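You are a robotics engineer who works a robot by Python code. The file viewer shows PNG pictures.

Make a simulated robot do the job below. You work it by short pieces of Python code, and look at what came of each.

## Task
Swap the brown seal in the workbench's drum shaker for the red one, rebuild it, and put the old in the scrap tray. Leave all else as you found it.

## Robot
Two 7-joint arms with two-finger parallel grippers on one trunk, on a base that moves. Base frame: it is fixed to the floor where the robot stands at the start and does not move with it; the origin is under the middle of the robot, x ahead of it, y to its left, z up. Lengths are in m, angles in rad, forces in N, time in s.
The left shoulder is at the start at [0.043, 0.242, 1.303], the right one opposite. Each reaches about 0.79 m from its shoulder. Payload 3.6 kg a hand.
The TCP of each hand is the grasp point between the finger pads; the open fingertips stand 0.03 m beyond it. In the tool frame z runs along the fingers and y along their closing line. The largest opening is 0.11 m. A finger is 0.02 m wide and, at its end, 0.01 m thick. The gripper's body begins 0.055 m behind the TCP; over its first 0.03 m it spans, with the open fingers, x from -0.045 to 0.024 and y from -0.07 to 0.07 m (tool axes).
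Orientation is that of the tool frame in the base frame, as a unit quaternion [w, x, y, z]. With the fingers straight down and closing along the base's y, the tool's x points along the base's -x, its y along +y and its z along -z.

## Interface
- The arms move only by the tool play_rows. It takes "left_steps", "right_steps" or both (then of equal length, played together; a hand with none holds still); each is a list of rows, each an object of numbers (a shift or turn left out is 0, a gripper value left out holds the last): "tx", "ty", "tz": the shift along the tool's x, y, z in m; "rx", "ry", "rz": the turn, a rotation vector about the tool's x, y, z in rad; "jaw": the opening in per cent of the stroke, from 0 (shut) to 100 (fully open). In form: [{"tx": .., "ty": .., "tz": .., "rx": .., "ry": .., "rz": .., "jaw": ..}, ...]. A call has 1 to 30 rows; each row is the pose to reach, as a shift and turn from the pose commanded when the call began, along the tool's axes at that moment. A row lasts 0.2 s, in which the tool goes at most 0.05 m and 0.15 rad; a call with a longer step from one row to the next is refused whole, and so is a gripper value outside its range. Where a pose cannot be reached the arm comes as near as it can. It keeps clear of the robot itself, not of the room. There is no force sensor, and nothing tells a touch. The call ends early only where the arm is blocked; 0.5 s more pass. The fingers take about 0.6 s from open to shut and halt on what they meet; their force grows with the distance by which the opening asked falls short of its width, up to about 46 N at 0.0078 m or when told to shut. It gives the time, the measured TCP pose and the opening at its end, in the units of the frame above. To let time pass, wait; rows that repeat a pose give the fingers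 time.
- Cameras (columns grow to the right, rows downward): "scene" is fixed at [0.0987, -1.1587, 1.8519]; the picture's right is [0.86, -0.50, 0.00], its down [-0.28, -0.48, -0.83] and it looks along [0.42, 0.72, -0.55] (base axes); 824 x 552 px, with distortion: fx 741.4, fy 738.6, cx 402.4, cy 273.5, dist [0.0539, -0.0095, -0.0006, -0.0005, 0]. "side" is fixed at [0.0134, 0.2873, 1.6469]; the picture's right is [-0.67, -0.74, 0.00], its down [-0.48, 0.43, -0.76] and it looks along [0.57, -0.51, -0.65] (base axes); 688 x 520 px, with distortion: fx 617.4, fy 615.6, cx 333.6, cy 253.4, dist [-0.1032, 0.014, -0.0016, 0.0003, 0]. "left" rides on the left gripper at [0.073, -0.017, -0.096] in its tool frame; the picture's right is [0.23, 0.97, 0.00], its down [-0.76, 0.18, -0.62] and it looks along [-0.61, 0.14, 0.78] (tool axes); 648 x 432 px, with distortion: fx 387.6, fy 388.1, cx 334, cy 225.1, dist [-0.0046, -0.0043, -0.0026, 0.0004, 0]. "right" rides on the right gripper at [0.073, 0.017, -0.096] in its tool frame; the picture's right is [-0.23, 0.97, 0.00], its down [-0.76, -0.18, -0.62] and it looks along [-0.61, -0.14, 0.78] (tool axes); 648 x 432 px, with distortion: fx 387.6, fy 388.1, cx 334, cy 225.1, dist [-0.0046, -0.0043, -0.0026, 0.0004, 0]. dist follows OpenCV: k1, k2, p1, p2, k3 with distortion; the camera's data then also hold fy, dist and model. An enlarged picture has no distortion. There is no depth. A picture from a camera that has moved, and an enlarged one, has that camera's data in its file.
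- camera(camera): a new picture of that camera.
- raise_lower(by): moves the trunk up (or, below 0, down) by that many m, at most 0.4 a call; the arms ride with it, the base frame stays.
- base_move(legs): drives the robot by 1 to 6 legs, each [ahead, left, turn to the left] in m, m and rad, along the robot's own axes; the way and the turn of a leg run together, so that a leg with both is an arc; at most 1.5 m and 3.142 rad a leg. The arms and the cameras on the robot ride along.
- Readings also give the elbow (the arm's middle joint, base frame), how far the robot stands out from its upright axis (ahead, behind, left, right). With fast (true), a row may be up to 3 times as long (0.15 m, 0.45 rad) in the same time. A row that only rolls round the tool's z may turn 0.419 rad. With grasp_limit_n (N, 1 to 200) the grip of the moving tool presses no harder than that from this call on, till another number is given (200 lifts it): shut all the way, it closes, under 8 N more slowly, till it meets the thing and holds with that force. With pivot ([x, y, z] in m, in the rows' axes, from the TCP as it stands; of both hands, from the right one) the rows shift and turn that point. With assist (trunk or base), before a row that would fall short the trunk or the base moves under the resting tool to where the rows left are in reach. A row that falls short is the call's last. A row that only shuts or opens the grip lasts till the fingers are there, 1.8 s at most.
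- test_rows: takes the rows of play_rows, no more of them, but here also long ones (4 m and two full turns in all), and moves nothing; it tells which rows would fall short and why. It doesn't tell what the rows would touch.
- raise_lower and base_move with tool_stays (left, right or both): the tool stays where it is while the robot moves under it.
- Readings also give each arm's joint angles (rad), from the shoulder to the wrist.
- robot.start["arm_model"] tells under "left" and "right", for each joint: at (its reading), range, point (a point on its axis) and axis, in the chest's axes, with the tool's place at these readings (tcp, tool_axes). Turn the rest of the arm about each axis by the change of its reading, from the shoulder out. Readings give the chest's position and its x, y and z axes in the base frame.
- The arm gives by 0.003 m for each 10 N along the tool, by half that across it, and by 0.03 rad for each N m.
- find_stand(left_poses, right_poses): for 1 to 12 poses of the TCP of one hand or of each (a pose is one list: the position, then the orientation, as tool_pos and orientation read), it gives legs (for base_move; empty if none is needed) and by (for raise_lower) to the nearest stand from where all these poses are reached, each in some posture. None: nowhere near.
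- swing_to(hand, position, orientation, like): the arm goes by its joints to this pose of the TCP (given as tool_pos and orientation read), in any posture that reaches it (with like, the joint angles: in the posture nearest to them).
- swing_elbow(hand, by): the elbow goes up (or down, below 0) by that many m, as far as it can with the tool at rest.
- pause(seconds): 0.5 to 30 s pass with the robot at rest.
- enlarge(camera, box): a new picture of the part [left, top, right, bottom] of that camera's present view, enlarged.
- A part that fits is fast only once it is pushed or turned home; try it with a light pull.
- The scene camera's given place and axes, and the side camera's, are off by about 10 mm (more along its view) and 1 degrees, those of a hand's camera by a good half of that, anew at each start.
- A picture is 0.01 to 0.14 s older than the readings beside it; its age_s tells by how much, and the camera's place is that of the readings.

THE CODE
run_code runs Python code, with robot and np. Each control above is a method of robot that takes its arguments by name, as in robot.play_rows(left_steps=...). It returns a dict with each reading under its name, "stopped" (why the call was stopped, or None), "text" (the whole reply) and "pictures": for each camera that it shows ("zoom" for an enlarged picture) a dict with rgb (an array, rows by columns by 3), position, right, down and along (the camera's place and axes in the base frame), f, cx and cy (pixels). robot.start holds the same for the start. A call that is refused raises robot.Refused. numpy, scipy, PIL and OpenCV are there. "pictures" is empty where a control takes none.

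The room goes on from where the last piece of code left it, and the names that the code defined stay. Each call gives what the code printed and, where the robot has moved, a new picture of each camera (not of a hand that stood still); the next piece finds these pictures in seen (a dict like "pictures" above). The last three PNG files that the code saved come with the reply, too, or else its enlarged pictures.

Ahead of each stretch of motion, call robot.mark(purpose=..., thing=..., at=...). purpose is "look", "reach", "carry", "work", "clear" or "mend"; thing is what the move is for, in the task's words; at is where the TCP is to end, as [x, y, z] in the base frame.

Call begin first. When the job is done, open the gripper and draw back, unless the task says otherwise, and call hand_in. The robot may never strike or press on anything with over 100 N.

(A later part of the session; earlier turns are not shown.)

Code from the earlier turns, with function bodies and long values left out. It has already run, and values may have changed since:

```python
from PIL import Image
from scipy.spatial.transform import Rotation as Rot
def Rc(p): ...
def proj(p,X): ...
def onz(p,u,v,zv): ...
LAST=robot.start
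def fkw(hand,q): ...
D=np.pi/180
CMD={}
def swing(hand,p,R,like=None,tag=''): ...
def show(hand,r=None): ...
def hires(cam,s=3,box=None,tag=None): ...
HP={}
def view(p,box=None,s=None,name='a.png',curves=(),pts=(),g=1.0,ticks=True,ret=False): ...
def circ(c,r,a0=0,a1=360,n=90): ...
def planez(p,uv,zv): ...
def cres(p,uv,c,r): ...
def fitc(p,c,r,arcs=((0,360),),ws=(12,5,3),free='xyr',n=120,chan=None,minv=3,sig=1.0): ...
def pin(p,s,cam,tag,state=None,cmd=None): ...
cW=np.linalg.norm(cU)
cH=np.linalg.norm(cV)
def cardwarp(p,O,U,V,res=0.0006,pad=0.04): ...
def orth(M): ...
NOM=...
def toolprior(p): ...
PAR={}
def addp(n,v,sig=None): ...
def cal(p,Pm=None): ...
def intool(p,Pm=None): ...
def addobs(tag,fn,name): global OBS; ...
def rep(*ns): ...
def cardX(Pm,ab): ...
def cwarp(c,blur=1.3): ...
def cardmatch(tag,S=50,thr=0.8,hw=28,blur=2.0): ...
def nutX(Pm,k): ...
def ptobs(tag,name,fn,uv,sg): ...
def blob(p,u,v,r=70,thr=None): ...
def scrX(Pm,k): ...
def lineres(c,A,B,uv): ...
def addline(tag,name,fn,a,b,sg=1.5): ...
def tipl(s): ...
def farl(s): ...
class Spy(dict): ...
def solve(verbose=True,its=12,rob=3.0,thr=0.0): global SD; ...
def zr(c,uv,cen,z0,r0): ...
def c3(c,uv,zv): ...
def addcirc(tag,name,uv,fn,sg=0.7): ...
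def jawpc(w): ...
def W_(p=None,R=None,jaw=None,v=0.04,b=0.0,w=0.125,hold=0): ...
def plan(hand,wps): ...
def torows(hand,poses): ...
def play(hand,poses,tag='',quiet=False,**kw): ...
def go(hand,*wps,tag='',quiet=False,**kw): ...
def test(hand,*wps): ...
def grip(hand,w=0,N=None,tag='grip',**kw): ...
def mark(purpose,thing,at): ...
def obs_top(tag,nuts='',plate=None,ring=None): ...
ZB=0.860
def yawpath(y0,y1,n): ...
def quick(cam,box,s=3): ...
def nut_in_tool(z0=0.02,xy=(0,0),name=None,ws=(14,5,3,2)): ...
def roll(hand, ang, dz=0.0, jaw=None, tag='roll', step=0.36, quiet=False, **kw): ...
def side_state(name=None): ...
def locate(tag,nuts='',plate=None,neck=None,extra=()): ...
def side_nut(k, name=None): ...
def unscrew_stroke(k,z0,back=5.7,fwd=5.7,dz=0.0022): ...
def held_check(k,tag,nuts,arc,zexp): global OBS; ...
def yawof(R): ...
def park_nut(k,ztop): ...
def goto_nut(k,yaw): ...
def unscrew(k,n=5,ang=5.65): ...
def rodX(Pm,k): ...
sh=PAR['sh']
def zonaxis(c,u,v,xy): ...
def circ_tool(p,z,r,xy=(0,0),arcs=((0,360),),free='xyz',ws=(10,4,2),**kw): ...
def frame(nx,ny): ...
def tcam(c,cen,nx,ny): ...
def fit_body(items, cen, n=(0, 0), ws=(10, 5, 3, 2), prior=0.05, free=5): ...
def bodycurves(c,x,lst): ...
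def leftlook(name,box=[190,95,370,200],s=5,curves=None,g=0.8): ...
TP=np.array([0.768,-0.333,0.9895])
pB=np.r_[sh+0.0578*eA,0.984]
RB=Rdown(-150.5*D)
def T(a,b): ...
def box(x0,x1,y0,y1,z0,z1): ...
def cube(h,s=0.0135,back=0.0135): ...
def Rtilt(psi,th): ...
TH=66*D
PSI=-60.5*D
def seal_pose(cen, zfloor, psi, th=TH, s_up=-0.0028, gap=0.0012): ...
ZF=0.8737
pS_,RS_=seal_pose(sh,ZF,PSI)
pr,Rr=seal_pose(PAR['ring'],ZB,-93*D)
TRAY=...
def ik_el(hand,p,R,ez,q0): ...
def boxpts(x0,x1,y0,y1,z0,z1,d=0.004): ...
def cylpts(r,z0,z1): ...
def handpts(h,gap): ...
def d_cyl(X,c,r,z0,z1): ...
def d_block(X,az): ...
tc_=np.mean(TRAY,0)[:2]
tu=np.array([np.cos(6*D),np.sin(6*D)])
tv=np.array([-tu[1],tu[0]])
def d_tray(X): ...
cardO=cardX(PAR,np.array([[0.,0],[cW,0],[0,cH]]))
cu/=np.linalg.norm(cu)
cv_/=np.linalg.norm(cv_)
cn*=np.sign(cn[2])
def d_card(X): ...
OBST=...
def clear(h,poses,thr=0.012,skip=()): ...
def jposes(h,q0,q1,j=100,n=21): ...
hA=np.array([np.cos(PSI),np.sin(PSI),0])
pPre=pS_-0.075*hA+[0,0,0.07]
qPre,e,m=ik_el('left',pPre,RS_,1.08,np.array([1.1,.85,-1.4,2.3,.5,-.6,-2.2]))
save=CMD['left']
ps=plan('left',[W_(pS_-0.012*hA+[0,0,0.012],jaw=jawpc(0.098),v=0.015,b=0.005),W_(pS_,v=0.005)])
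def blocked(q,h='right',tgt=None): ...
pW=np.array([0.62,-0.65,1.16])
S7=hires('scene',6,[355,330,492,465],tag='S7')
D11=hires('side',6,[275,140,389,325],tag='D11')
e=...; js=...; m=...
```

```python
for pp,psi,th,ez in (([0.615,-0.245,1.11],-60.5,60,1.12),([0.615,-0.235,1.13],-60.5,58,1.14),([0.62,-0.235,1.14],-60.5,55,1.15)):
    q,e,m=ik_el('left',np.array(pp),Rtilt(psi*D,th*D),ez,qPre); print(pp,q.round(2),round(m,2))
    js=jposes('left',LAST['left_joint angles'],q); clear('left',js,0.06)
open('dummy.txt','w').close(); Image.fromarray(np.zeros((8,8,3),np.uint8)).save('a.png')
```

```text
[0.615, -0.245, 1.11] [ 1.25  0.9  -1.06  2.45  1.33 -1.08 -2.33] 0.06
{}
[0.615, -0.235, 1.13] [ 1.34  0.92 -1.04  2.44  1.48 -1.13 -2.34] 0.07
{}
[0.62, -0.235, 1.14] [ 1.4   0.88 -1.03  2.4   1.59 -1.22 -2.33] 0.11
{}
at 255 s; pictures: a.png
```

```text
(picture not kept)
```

```python
pU=np.array([0.62,-0.235,1.14]); RU=Rtilt(PSI,55*D)
mark('reach','brown seal',pS_)
r=swing('left',pU,RU,q,'Lover'); show('left'); show('right')
wps=[W_(pS_-0.008*hA+[0,0,0.16],RS_,jawpc(0.099),v=0.025,b=0.01),W_(pS_-0.008*hA+[0,0,0.035],v=0.02)]
clear('left',plan('left',wps)); test('left',*wps,W_(pS_))
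```

```text
left t 258.3 pos [ 0.6199 -0.2342  1.1401] err mm [-0.1  0.8  0.1] rot err mrad [ 3. -5. -3.] gap 0.1103 q [ 1.41  0.89 -1.03  2.4   1.6  -1.22 -2.34] elbow [0.49 0.17 1.15] chest z 1.2019
right t 258.3 pos [ 0.6207 -0.6502  1.1602] err mm [ 0.7 -0.2  0.2] rot err mrad [-4. -1.  3.] gap 0.0272 q [ 2.48  1.16 -2.02  1.93 -1.95  2.15 -0.54] elbow [ 0.39 -0.81  1.29] chest z 1.2019
{('tip', 'blockB'): (np.float64(10.8), 10), ('tip', 'blockC'): (np.float64(10.8), 10)}
every row is in reach
at 258 s; pictures: scene, left, side
```

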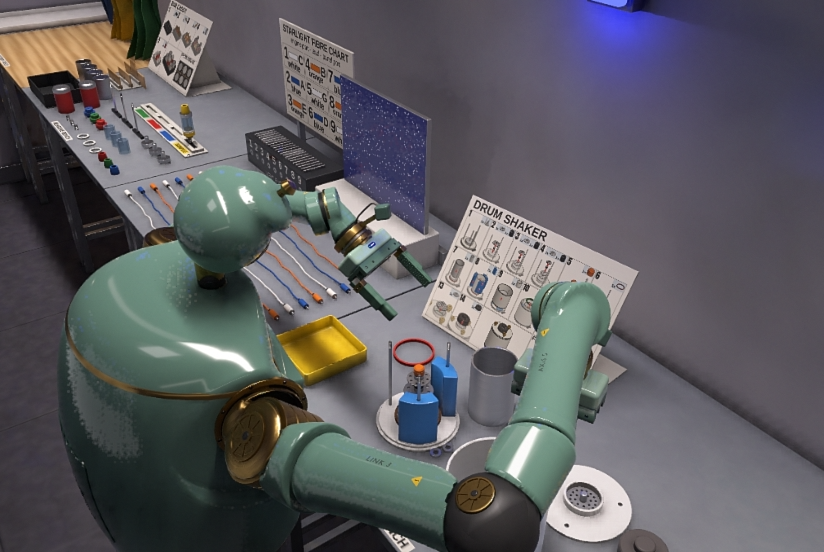

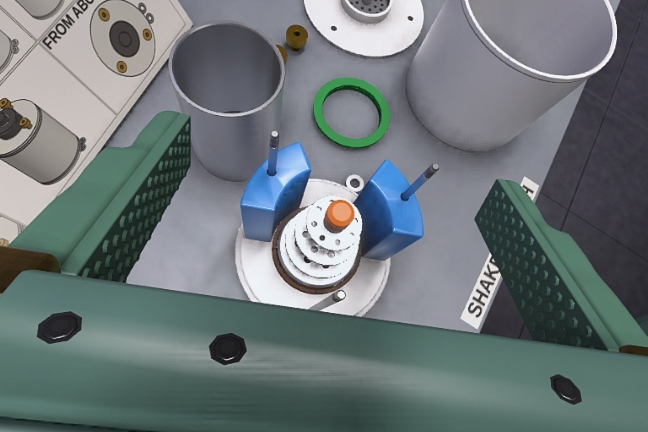

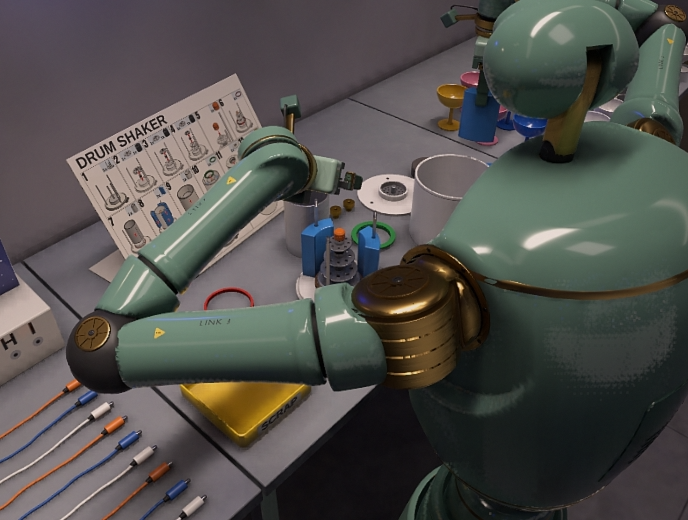

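```python
L6=hires('left',3,tag='L6'); cardmatch('L6',S=10,thr=0.85)
def obs_rods(tag,ks,ws=(5,3,2)):
    c=cal(HP[tag])
    for k in ks:
        X=rodX(PAR,k); u=proj(c,X)[0]; rp=np.linalg.norm(proj(c,X+[0.002,0,0])[0]-u)
        x,e,st_=fitc(c,X,0.002,ws=ws,n=40,free='xy'); print(k,((x[:2]-X[:2])*1000).round(1),st_,end='; ')
        addcirc(tag,'rod'+k,e,lambda Pm,k=k:(rodX(Pm,k),Pm['rodr'][0]),1.0)
def rodsheet(p,name='a.png',ks='ABC',hw=40):
    c=cal(p); ims=[]
    for k in ks:
        u=proj(c,rodX(PAR,k))[0]; ims.append(view(p,[int(u[0])-hw,int(u[1])-hw,int(u[0])+hw,int(u[1])+hw],s=160/hw,curves=[proj(c,circ(rodX(PAR,k),0.002))],ret=True,g=0.8))
    Image.fromarray(np.hstack(ims)).save(name)
rodsheet(L6,'a.png')
go('left',*wps,tag='Ldown')
L7=hires('left',3,tag='L7'); c=cal(L7)
view(L7,name='b.png',g=0.8,curves=[proj(c,circ(np.r_[sh,0.8807],0.0443)),proj(c,circ(np.r_[sh,0.9973],0.007)),proj(c,circ(np.r_[sh,0.867],0.0797)),proj(c,circ(np.r_[sh,0.9113],0.034))])
p=hires('scene',6,[340,330,477,465]); view(p,name='c.png',g=0.8)
```

```text
L6 19; Ldown left t 261.0 pos [ 0.6086 -0.2564  0.9306] err mm [ 0.7 -1.3 -0.6] rot err mrad [ 4.  0. -4.] gap 0.0985 q [ 0.66  0.85 -1.14  2.23  0.66 -0.58 -2.66] elbow [0.4  0.16 1.01] chest z 1.2049
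at 261 s; pictures: scene, left, side, a.png, b.png, c.png
```

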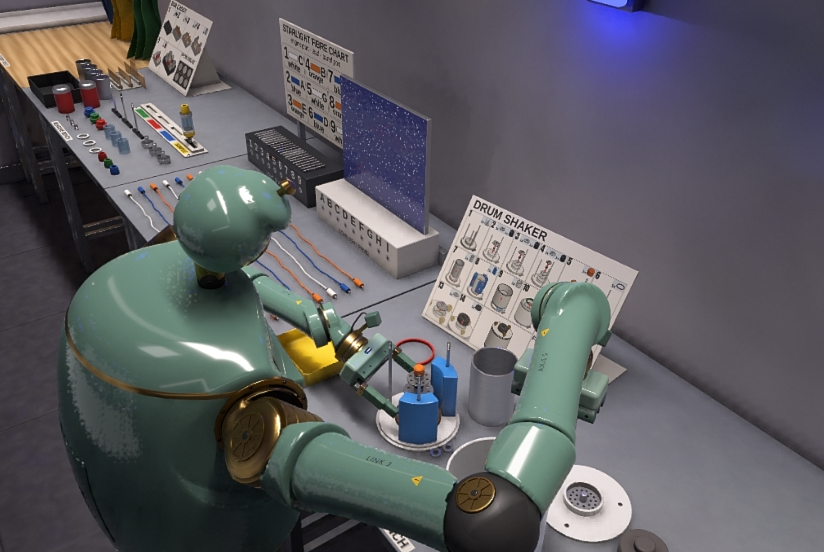

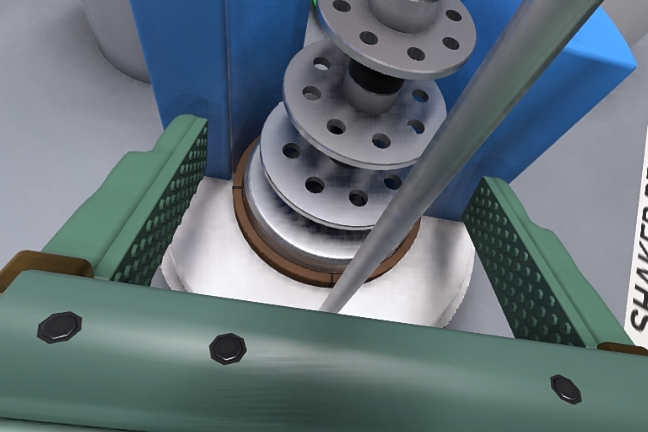

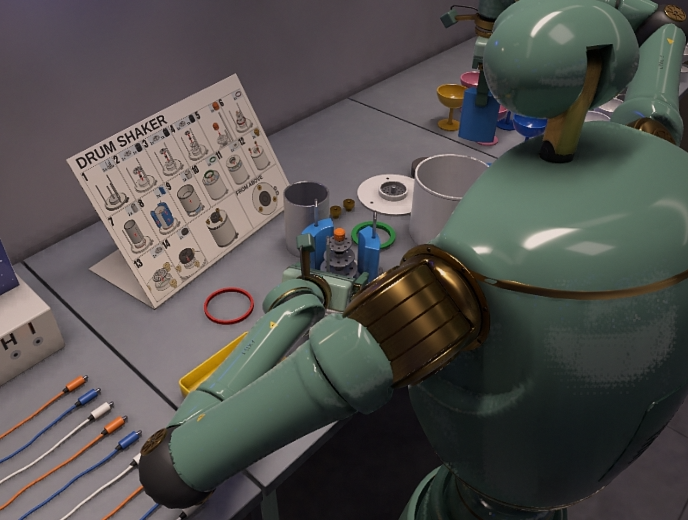

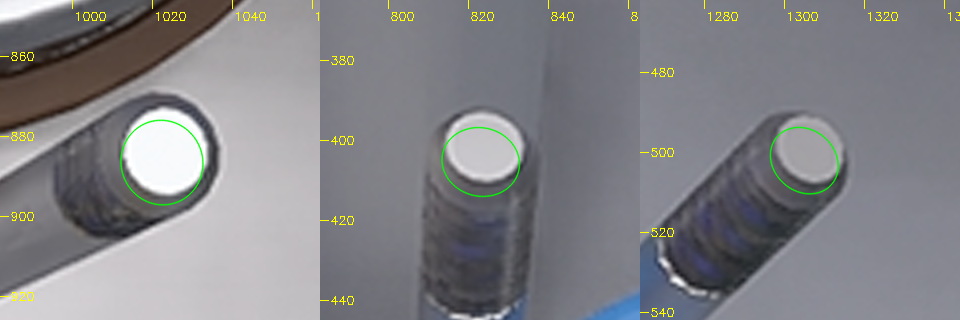

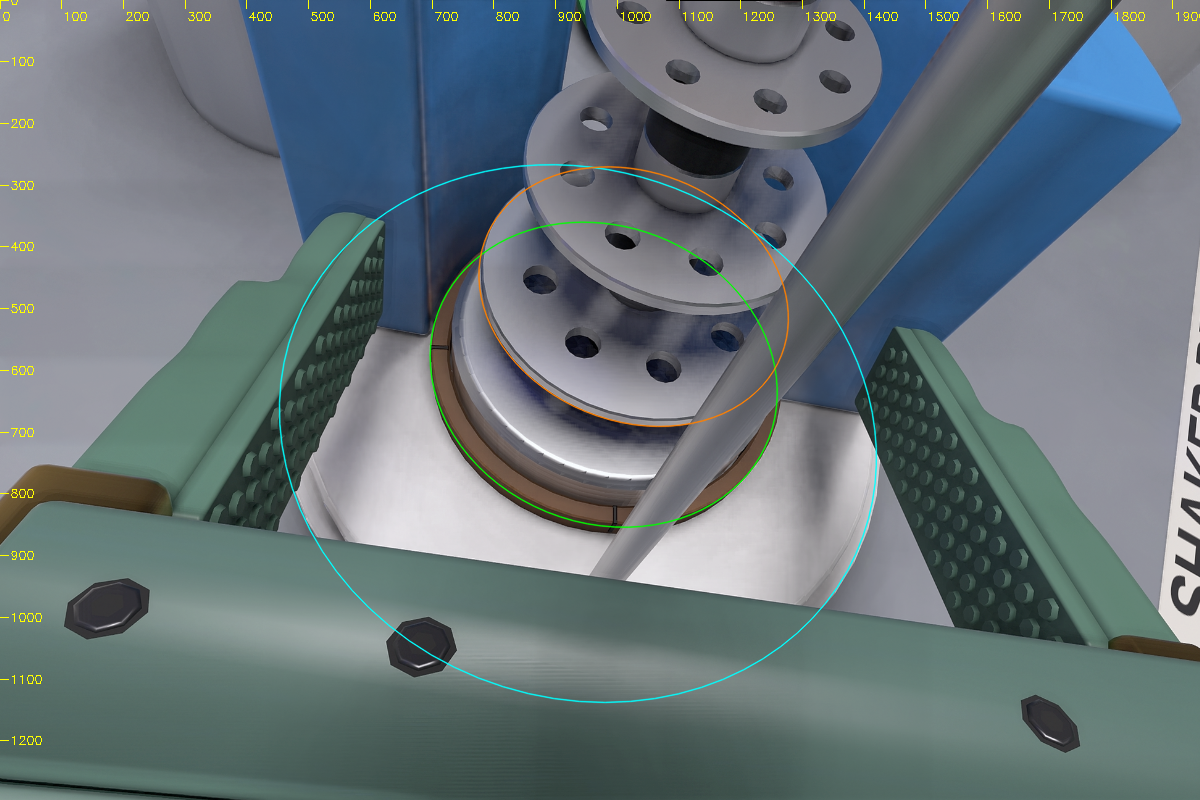

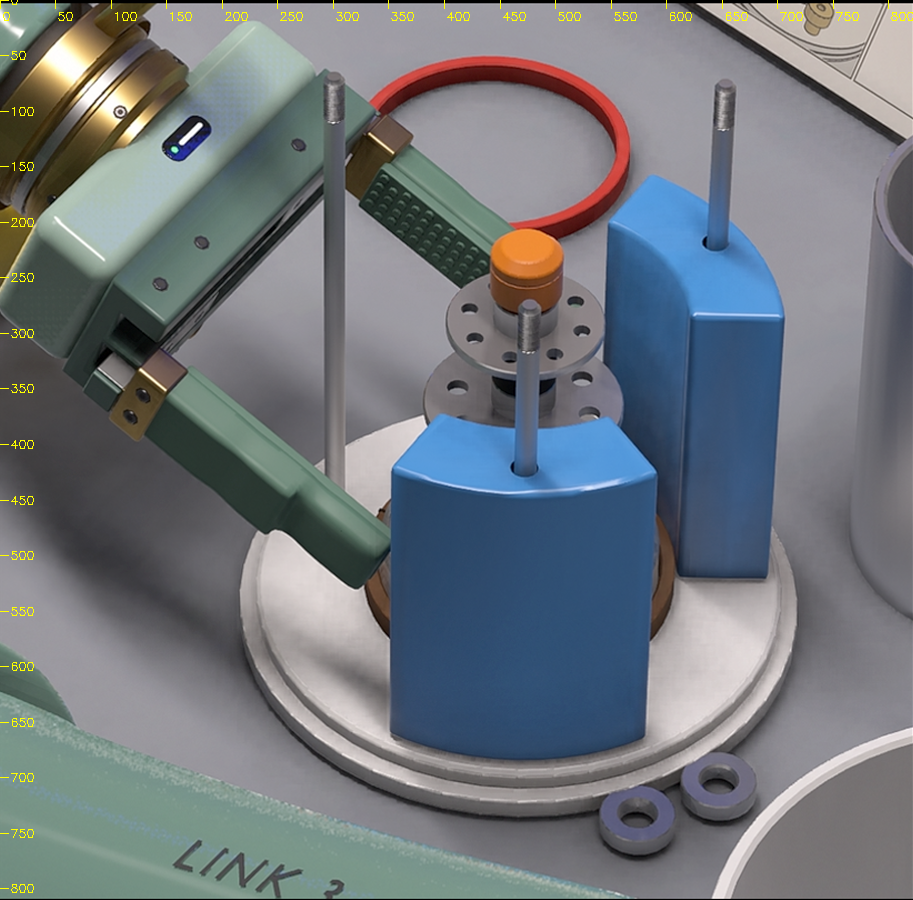

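```python
obs_rods('L6','ABC'); cD=cal(D11); cS=cal(S7)
for tg,c in (('D11',cD),('S7',cS)): obs_rods(tg,'ABC',ws=(3,2,2))
solve(verbose=False,its=4); sh=PAR['sh'].copy(); rep('sh','he_left')
cD=cal(D11)
view(D11,[220,500,560,1000],name='a.png',g=0.8,s=1.8,curves=[proj(cD,circ(np.r_[sh,z_],r_)) for z_,r_ in ((0.9123,0.034),(0.9395,0.028),(0.967,0.022),(0.8905,0.038),(0.8807,0.0443))])
c=cal(L7)
view(L7,[650,0,1450,900],name='b.png',g=0.8,curves=[proj(c,circ(np.r_[sh,z_],r_)) for z_,r_ in ((0.9123,0.034),(0.9395,0.028),(0.967,0.022),(0.8905,0.038),(0.8807,0.0443))])
```

```text
A [ 0.2 -0.5] (40, 40, 0.05); B [ 0.4 -0.8] (40, 40, 0.12); C [ 0.1 -0.8] (40, 40, 0.11); A [ 0.3 -0.2] (35, 36, 0.14); B [-0.1 -0.1] (33, 33, 0.2); C [ 0.1 -0.2] (33, 33, 0.21); A [0.3 0.1] (31, 32, 0.19); B [ 0. -0.] (36, 37, 0.27); C [0.2 0.4] (36, 37, 0.15); sh [ 628.7 -291.9] +- [0.2 0.2]
he_left [-4.  -4.5  2.2 -7.2 11.2  2.8] +- [0.3 0.1 0.5 0.7 0.9 0.9]
at 261 s; pictures: a.png, b.png
```

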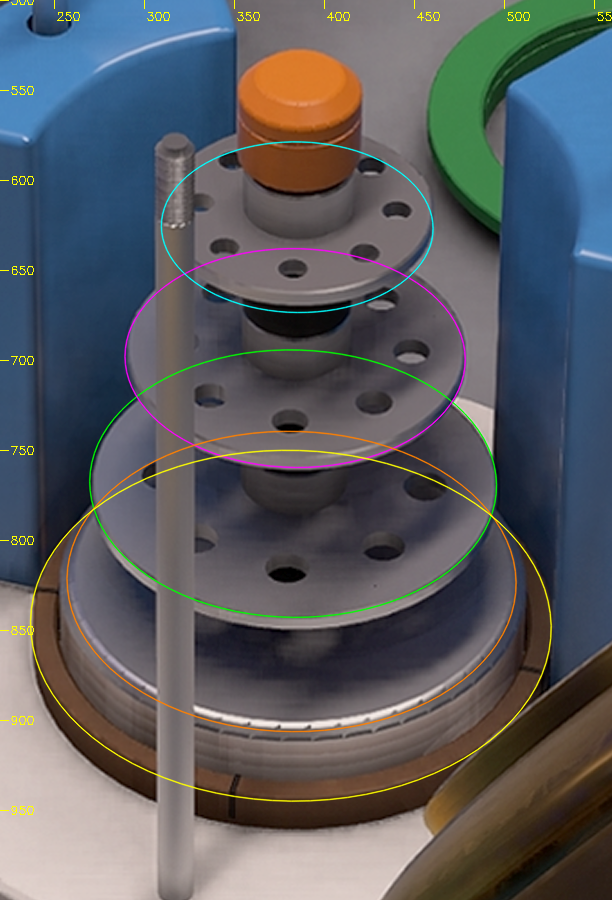

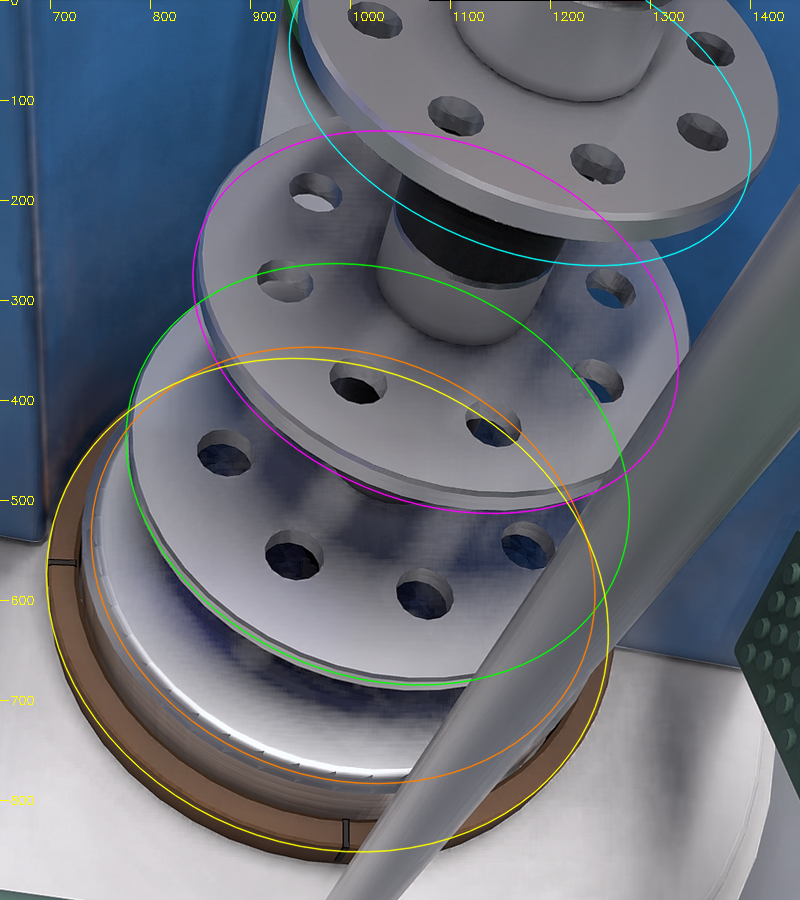

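```python
lat=np.array([-hA[1],hA[0],0])
def sl(X): d=np.r_[X[:2]-sh,0]; return np.array([d@hA,d@lat])*1000
c=cal(L7)
x,uv,st_=fitc(c,np.r_[sh,ZF],0.0443,arcs=[(60,128),(140,205)],ws=(8,4,2),free='xy',chan=(0,0,1)); print('seal bottom',sl(x),st_)
for uv_ in [(690,541),(620,529),(1268,648),(1385,667)]: print('block foot',sl(onz(c,*uv_,ZF)).round(1))
print('tool est - cmd',sl(c['tool'][0])-sl(CMD['left'][0]),(c['tool'][0]-CMD['left'][0])[2])
view(L7,[600,450,1450,900],name='a.png',g=0.8,curves=[proj(c,circ(x[:3],x[3]))],pts=[uv])
```

```text
seal bottom [ 0.484  -0.5233] (27, 30, 0.45)
block foot [ 1.4 46.6]
block foot [ 1.3 57.2]
block foot [  1.  -49.1]
block foot [  1.4 -70.3]
tool est - cmd [0.6742 0.495 ] -0.0008188452962601955
at 261 s; pictures: a.png
```

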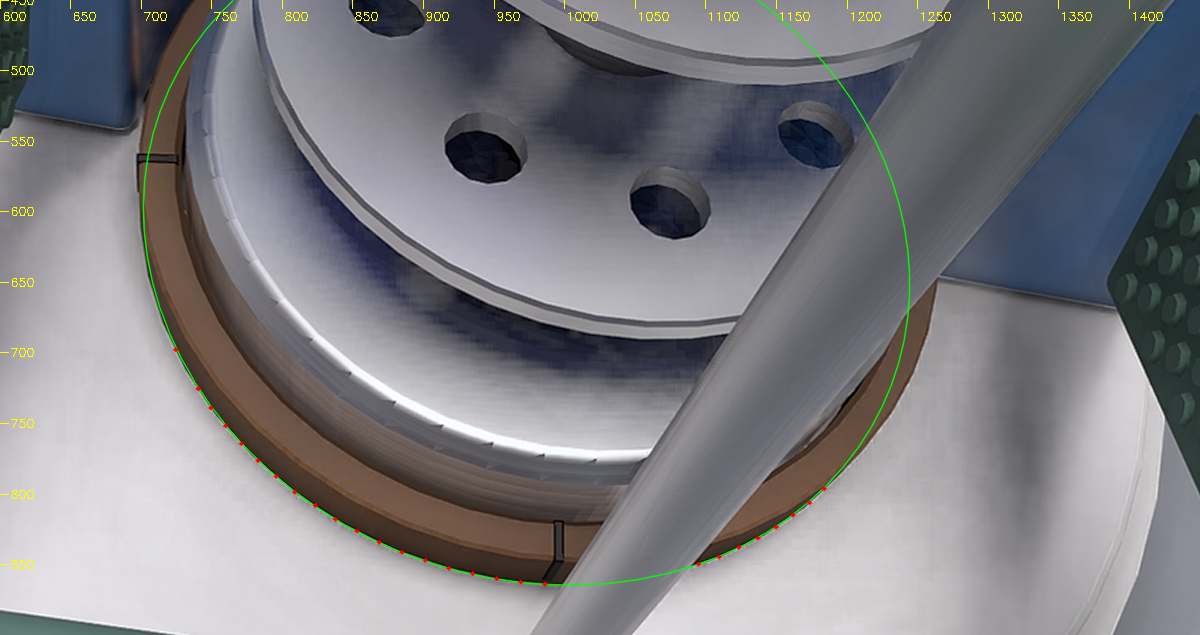

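```python
pS1=pS_-0.001*lat+0.001*hA
go('left',W_(pS1-0.003*hA+[0,0,0.008],v=0.012,b=0.003),W_(pS1,v=0.004),tag='atseal')
L8=hires('left',3,tag='L8'); c=cal(L8)
x,uv,st_=fitc(c,np.r_[sh,ZF],0.0443,arcs=[(60,122),(140,200)],ws=(10,4,2),free='xy',chan=(0,0,1)); print('seal bottom',sl(x),st_,'tool',sl(c['tool'][0])-sl(CMD['left'][0]),(c['tool'][0]-CMD['left'][0])[2])
view(L8,[450,200,1600,950],name='a.png',g=0.8,curves=[proj(c,circ(x[:3],x[3]))],pts=[uv])
p=hires('scene',6,[340,375,477,465]); view(p,name='c.png',g=0.8)
```

```text
atseal left t 262.7 pos [ 0.6116 -0.2627  0.8965] err mm [0.2 0.7 0.3] rot err mrad [ 6.  2. -6.] gap 0.0985 q [ 0.65  0.81 -1.21  2.13  0.55 -0.48 -2.66] elbow [0.4  0.15 1.01] chest z 1.2047
seal bottom [ 0.8175 -0.3453] (25, 26, 0.49) tool [-0.358   0.7018] 4.139914129397404e-06
at 263 s; pictures: scene, left, side, a.png, c.png
```

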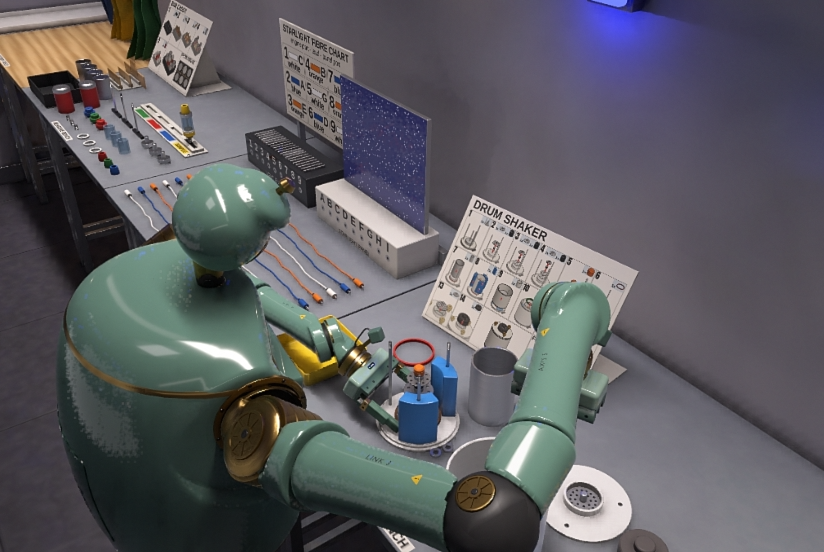

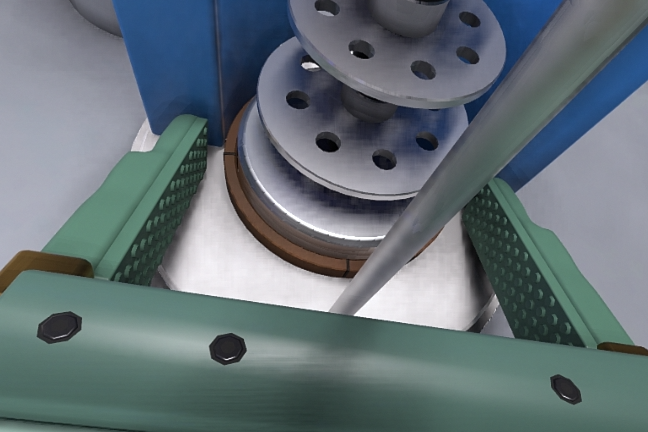

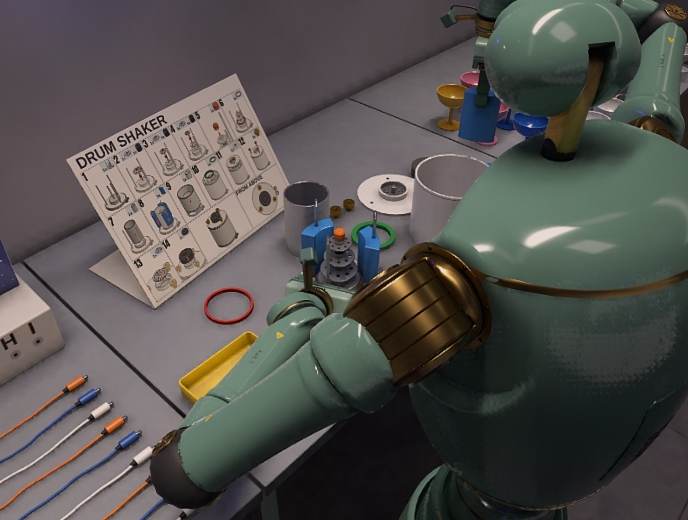

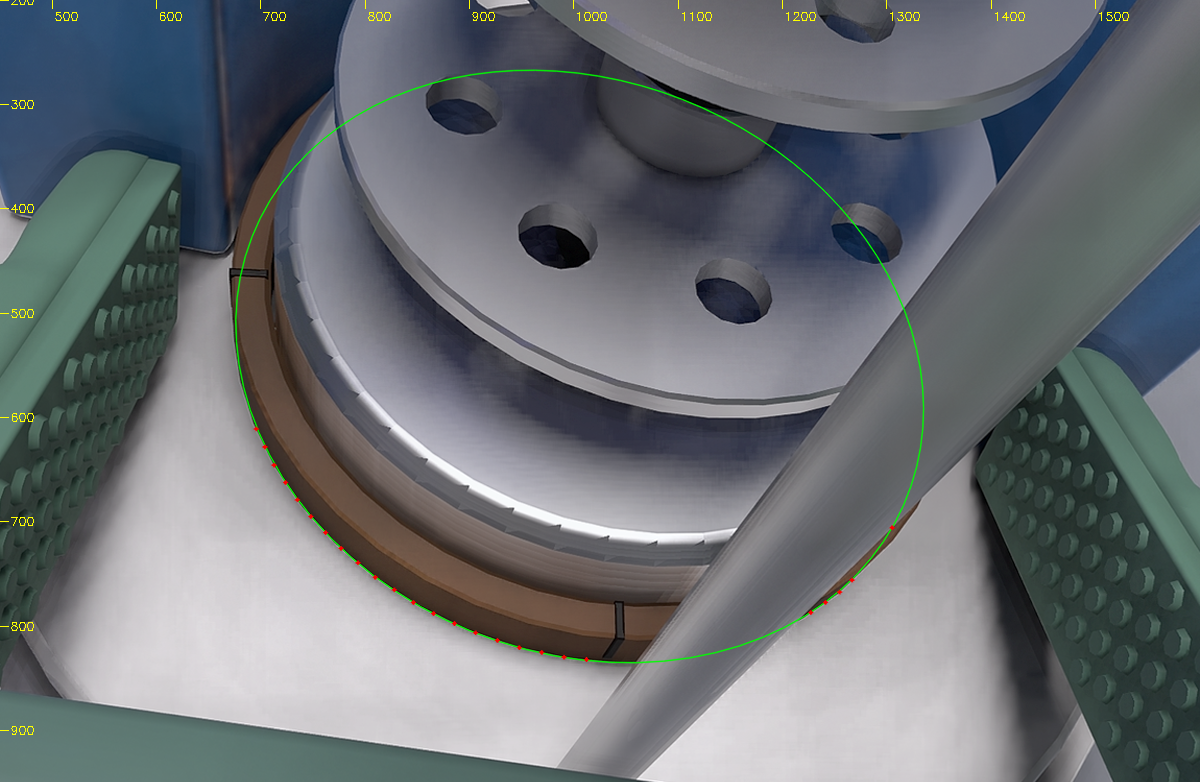

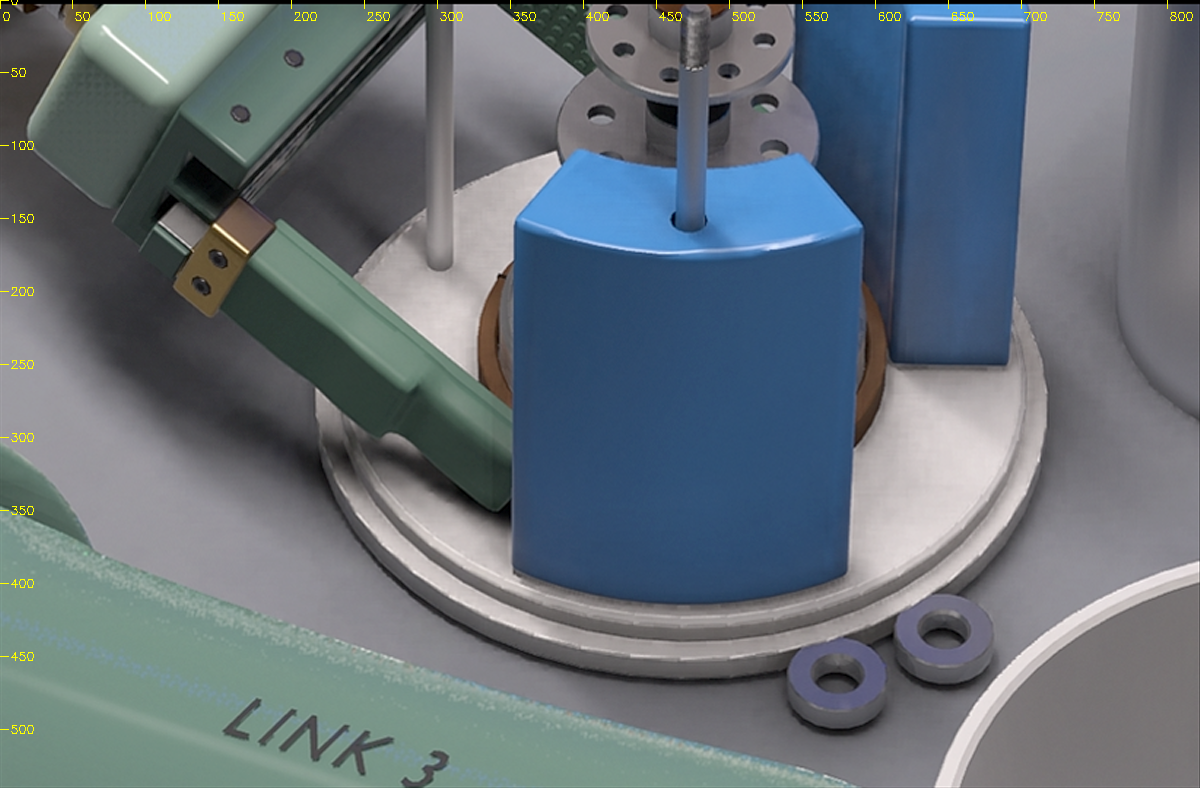

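```python
BRP=np.array([0.745,-0.215])
mark('carry','brown seal',[0.745,-0.18,0.887])
grip('left',0,N=18)
L9=hires('left',3,tag='L9')
go('left',W_(pS1+[0,0,0.008],v=0.002),tag='lift')
L10=hires('left',3,tag='L10'); view(L9,[450,200,1600,950],name='a.png',g=0.8,s=0.8); view(L10,[450,200,1600,950],name='b.png',g=0.8,s=0.8)
p=hires('scene',6,[340,375,477,465]); view(p,name='c.png',g=0.8)
```

```text
grip left t 264.0 pos [ 0.6102 -0.2619  0.8964] err mm [-1.2  1.5  0.2] rot err mrad [1. 6. 5.] gap 0.0846 q [ 0.64  0.81 -1.2   2.14  0.54 -0.49 -2.65] elbow [0.4  0.15 1.  ] chest z 1.2051
lift left t 265.3 pos [ 0.6125 -0.2612  0.9031] err mm [ 1.1  2.2 -1.1] rot err mrad [4. 9. 4.] gap 0.0841 q [ 0.66  0.82 -1.2   2.15  0.56 -0.51 -2.63] elbow [0.4  0.15 1.  ] chest z 1.2051
at 265 s; pictures: scene, left, side, a.png, b.png, c.png
```

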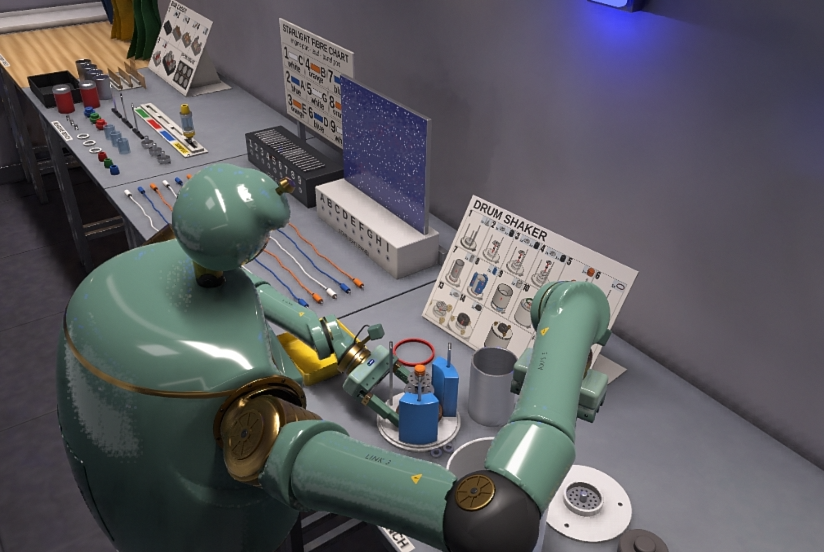

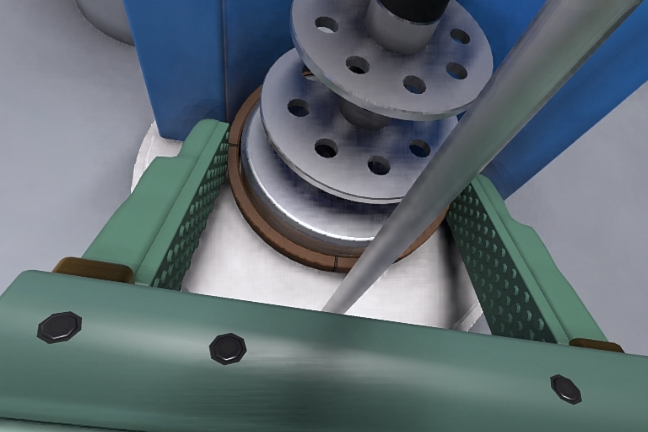

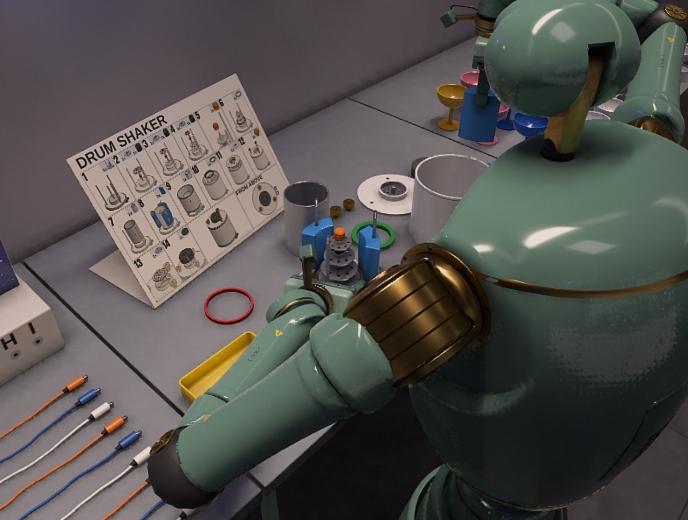

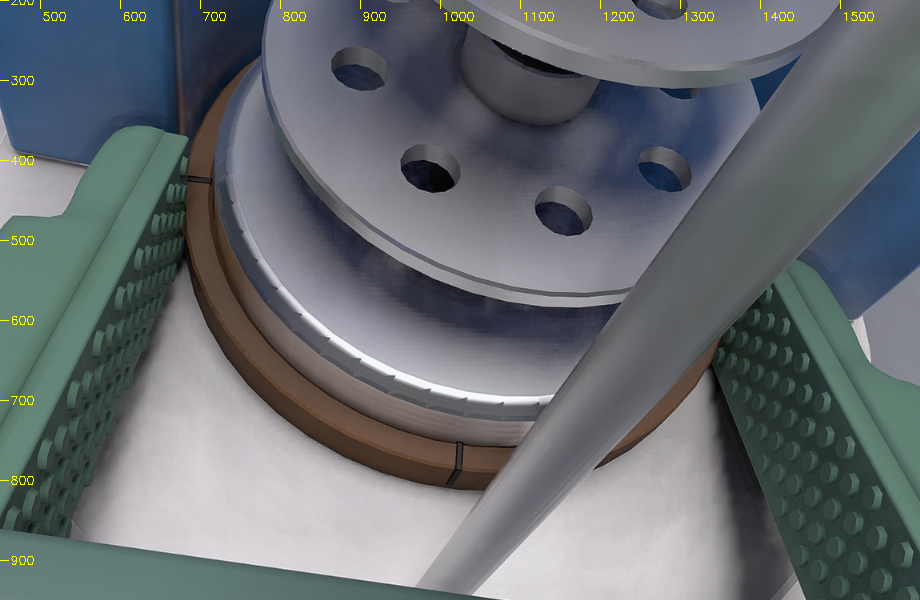

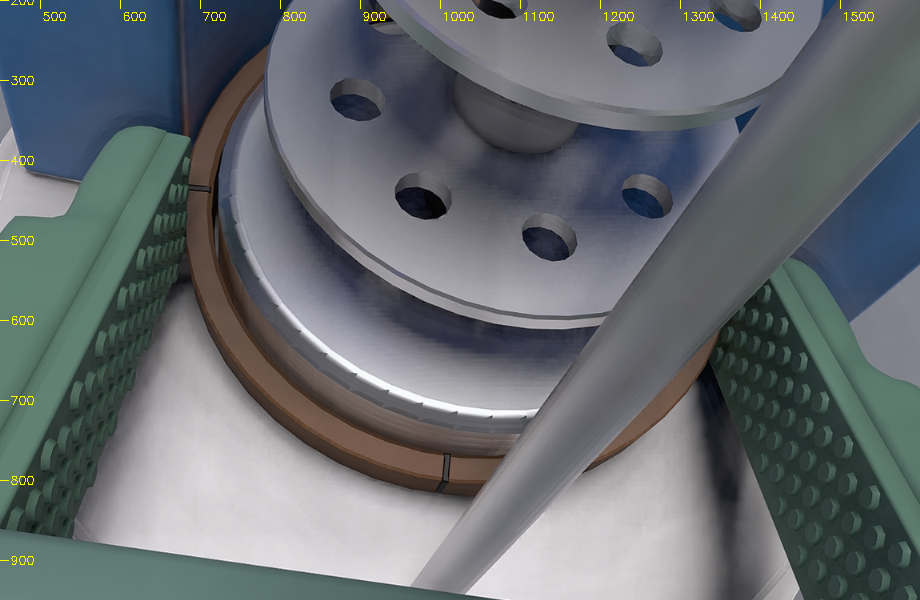

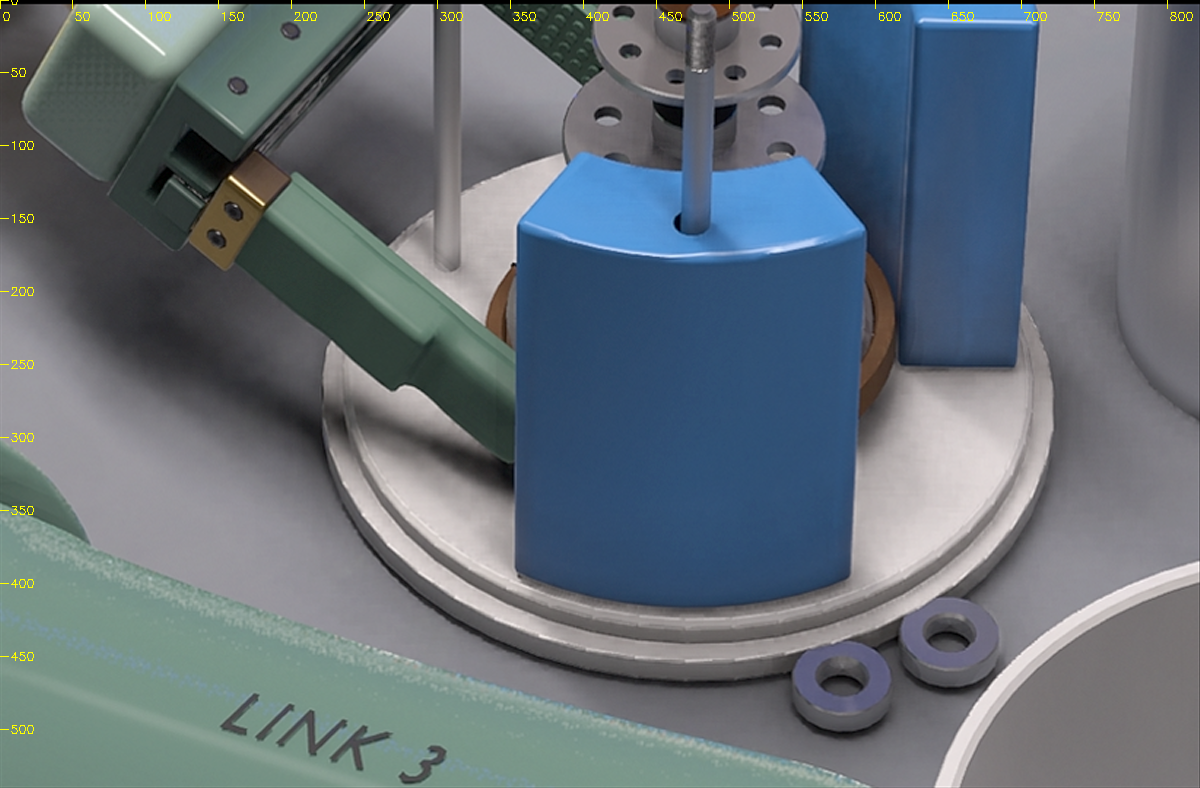

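```python
go('left',W_(pS1+[0,0,0.024],v=0.004),tag='lift')
L11=hires('left',3,tag='L11'); view(L11,[450,100,1600,950],name='a.png',g=0.8,s=0.9)
S8=hires('scene',6,[340,330,477,465],tag='S8'); view(S8,name='c.png',g=0.8)
def ring_in_tool(p,cen,n=(0,0),arcs=((-10,125),(165,200)),chan=None,name=None,psi=PSI,th=TH,ws=(14,7,4,2)):
    # ring pose in a levelled tool frame (origin TCP, world axes at the nominal tool pose)
    ct=intool(p); R=Rtilt(psi,th); c=dict(ct); c['position']=R@ct['position']
    for k in('right','down','along'): c[k]=R@ct[k]
    x,E,st_=fit_body([(c,0,0.040,arcs,chan),(c,0,0.0443,arcs,chan)],cen,n,ws=ws,prior=0.2)
    if name: view(p,[500,100,1550,950],name=name,g=0.8,s=0.9,curves=bodycurves(c,x,[(0,0.04),(0,0.0443)]),pts=E)
    return x,st_
```

```text
lift left t 266.8 pos [ 0.6114 -0.2616  0.9203] err mm [-0.   1.8  0.1] rot err mrad [-1.  2.  0.] gap 0.0627 q [ 0.69  0.83 -1.2   2.2   0.59 -0.55 -2.61] elbow [0.41 0.15 1.01] chest z 1.2052
at 267 s; pictures: scene, left, side, a.png, c.png
```

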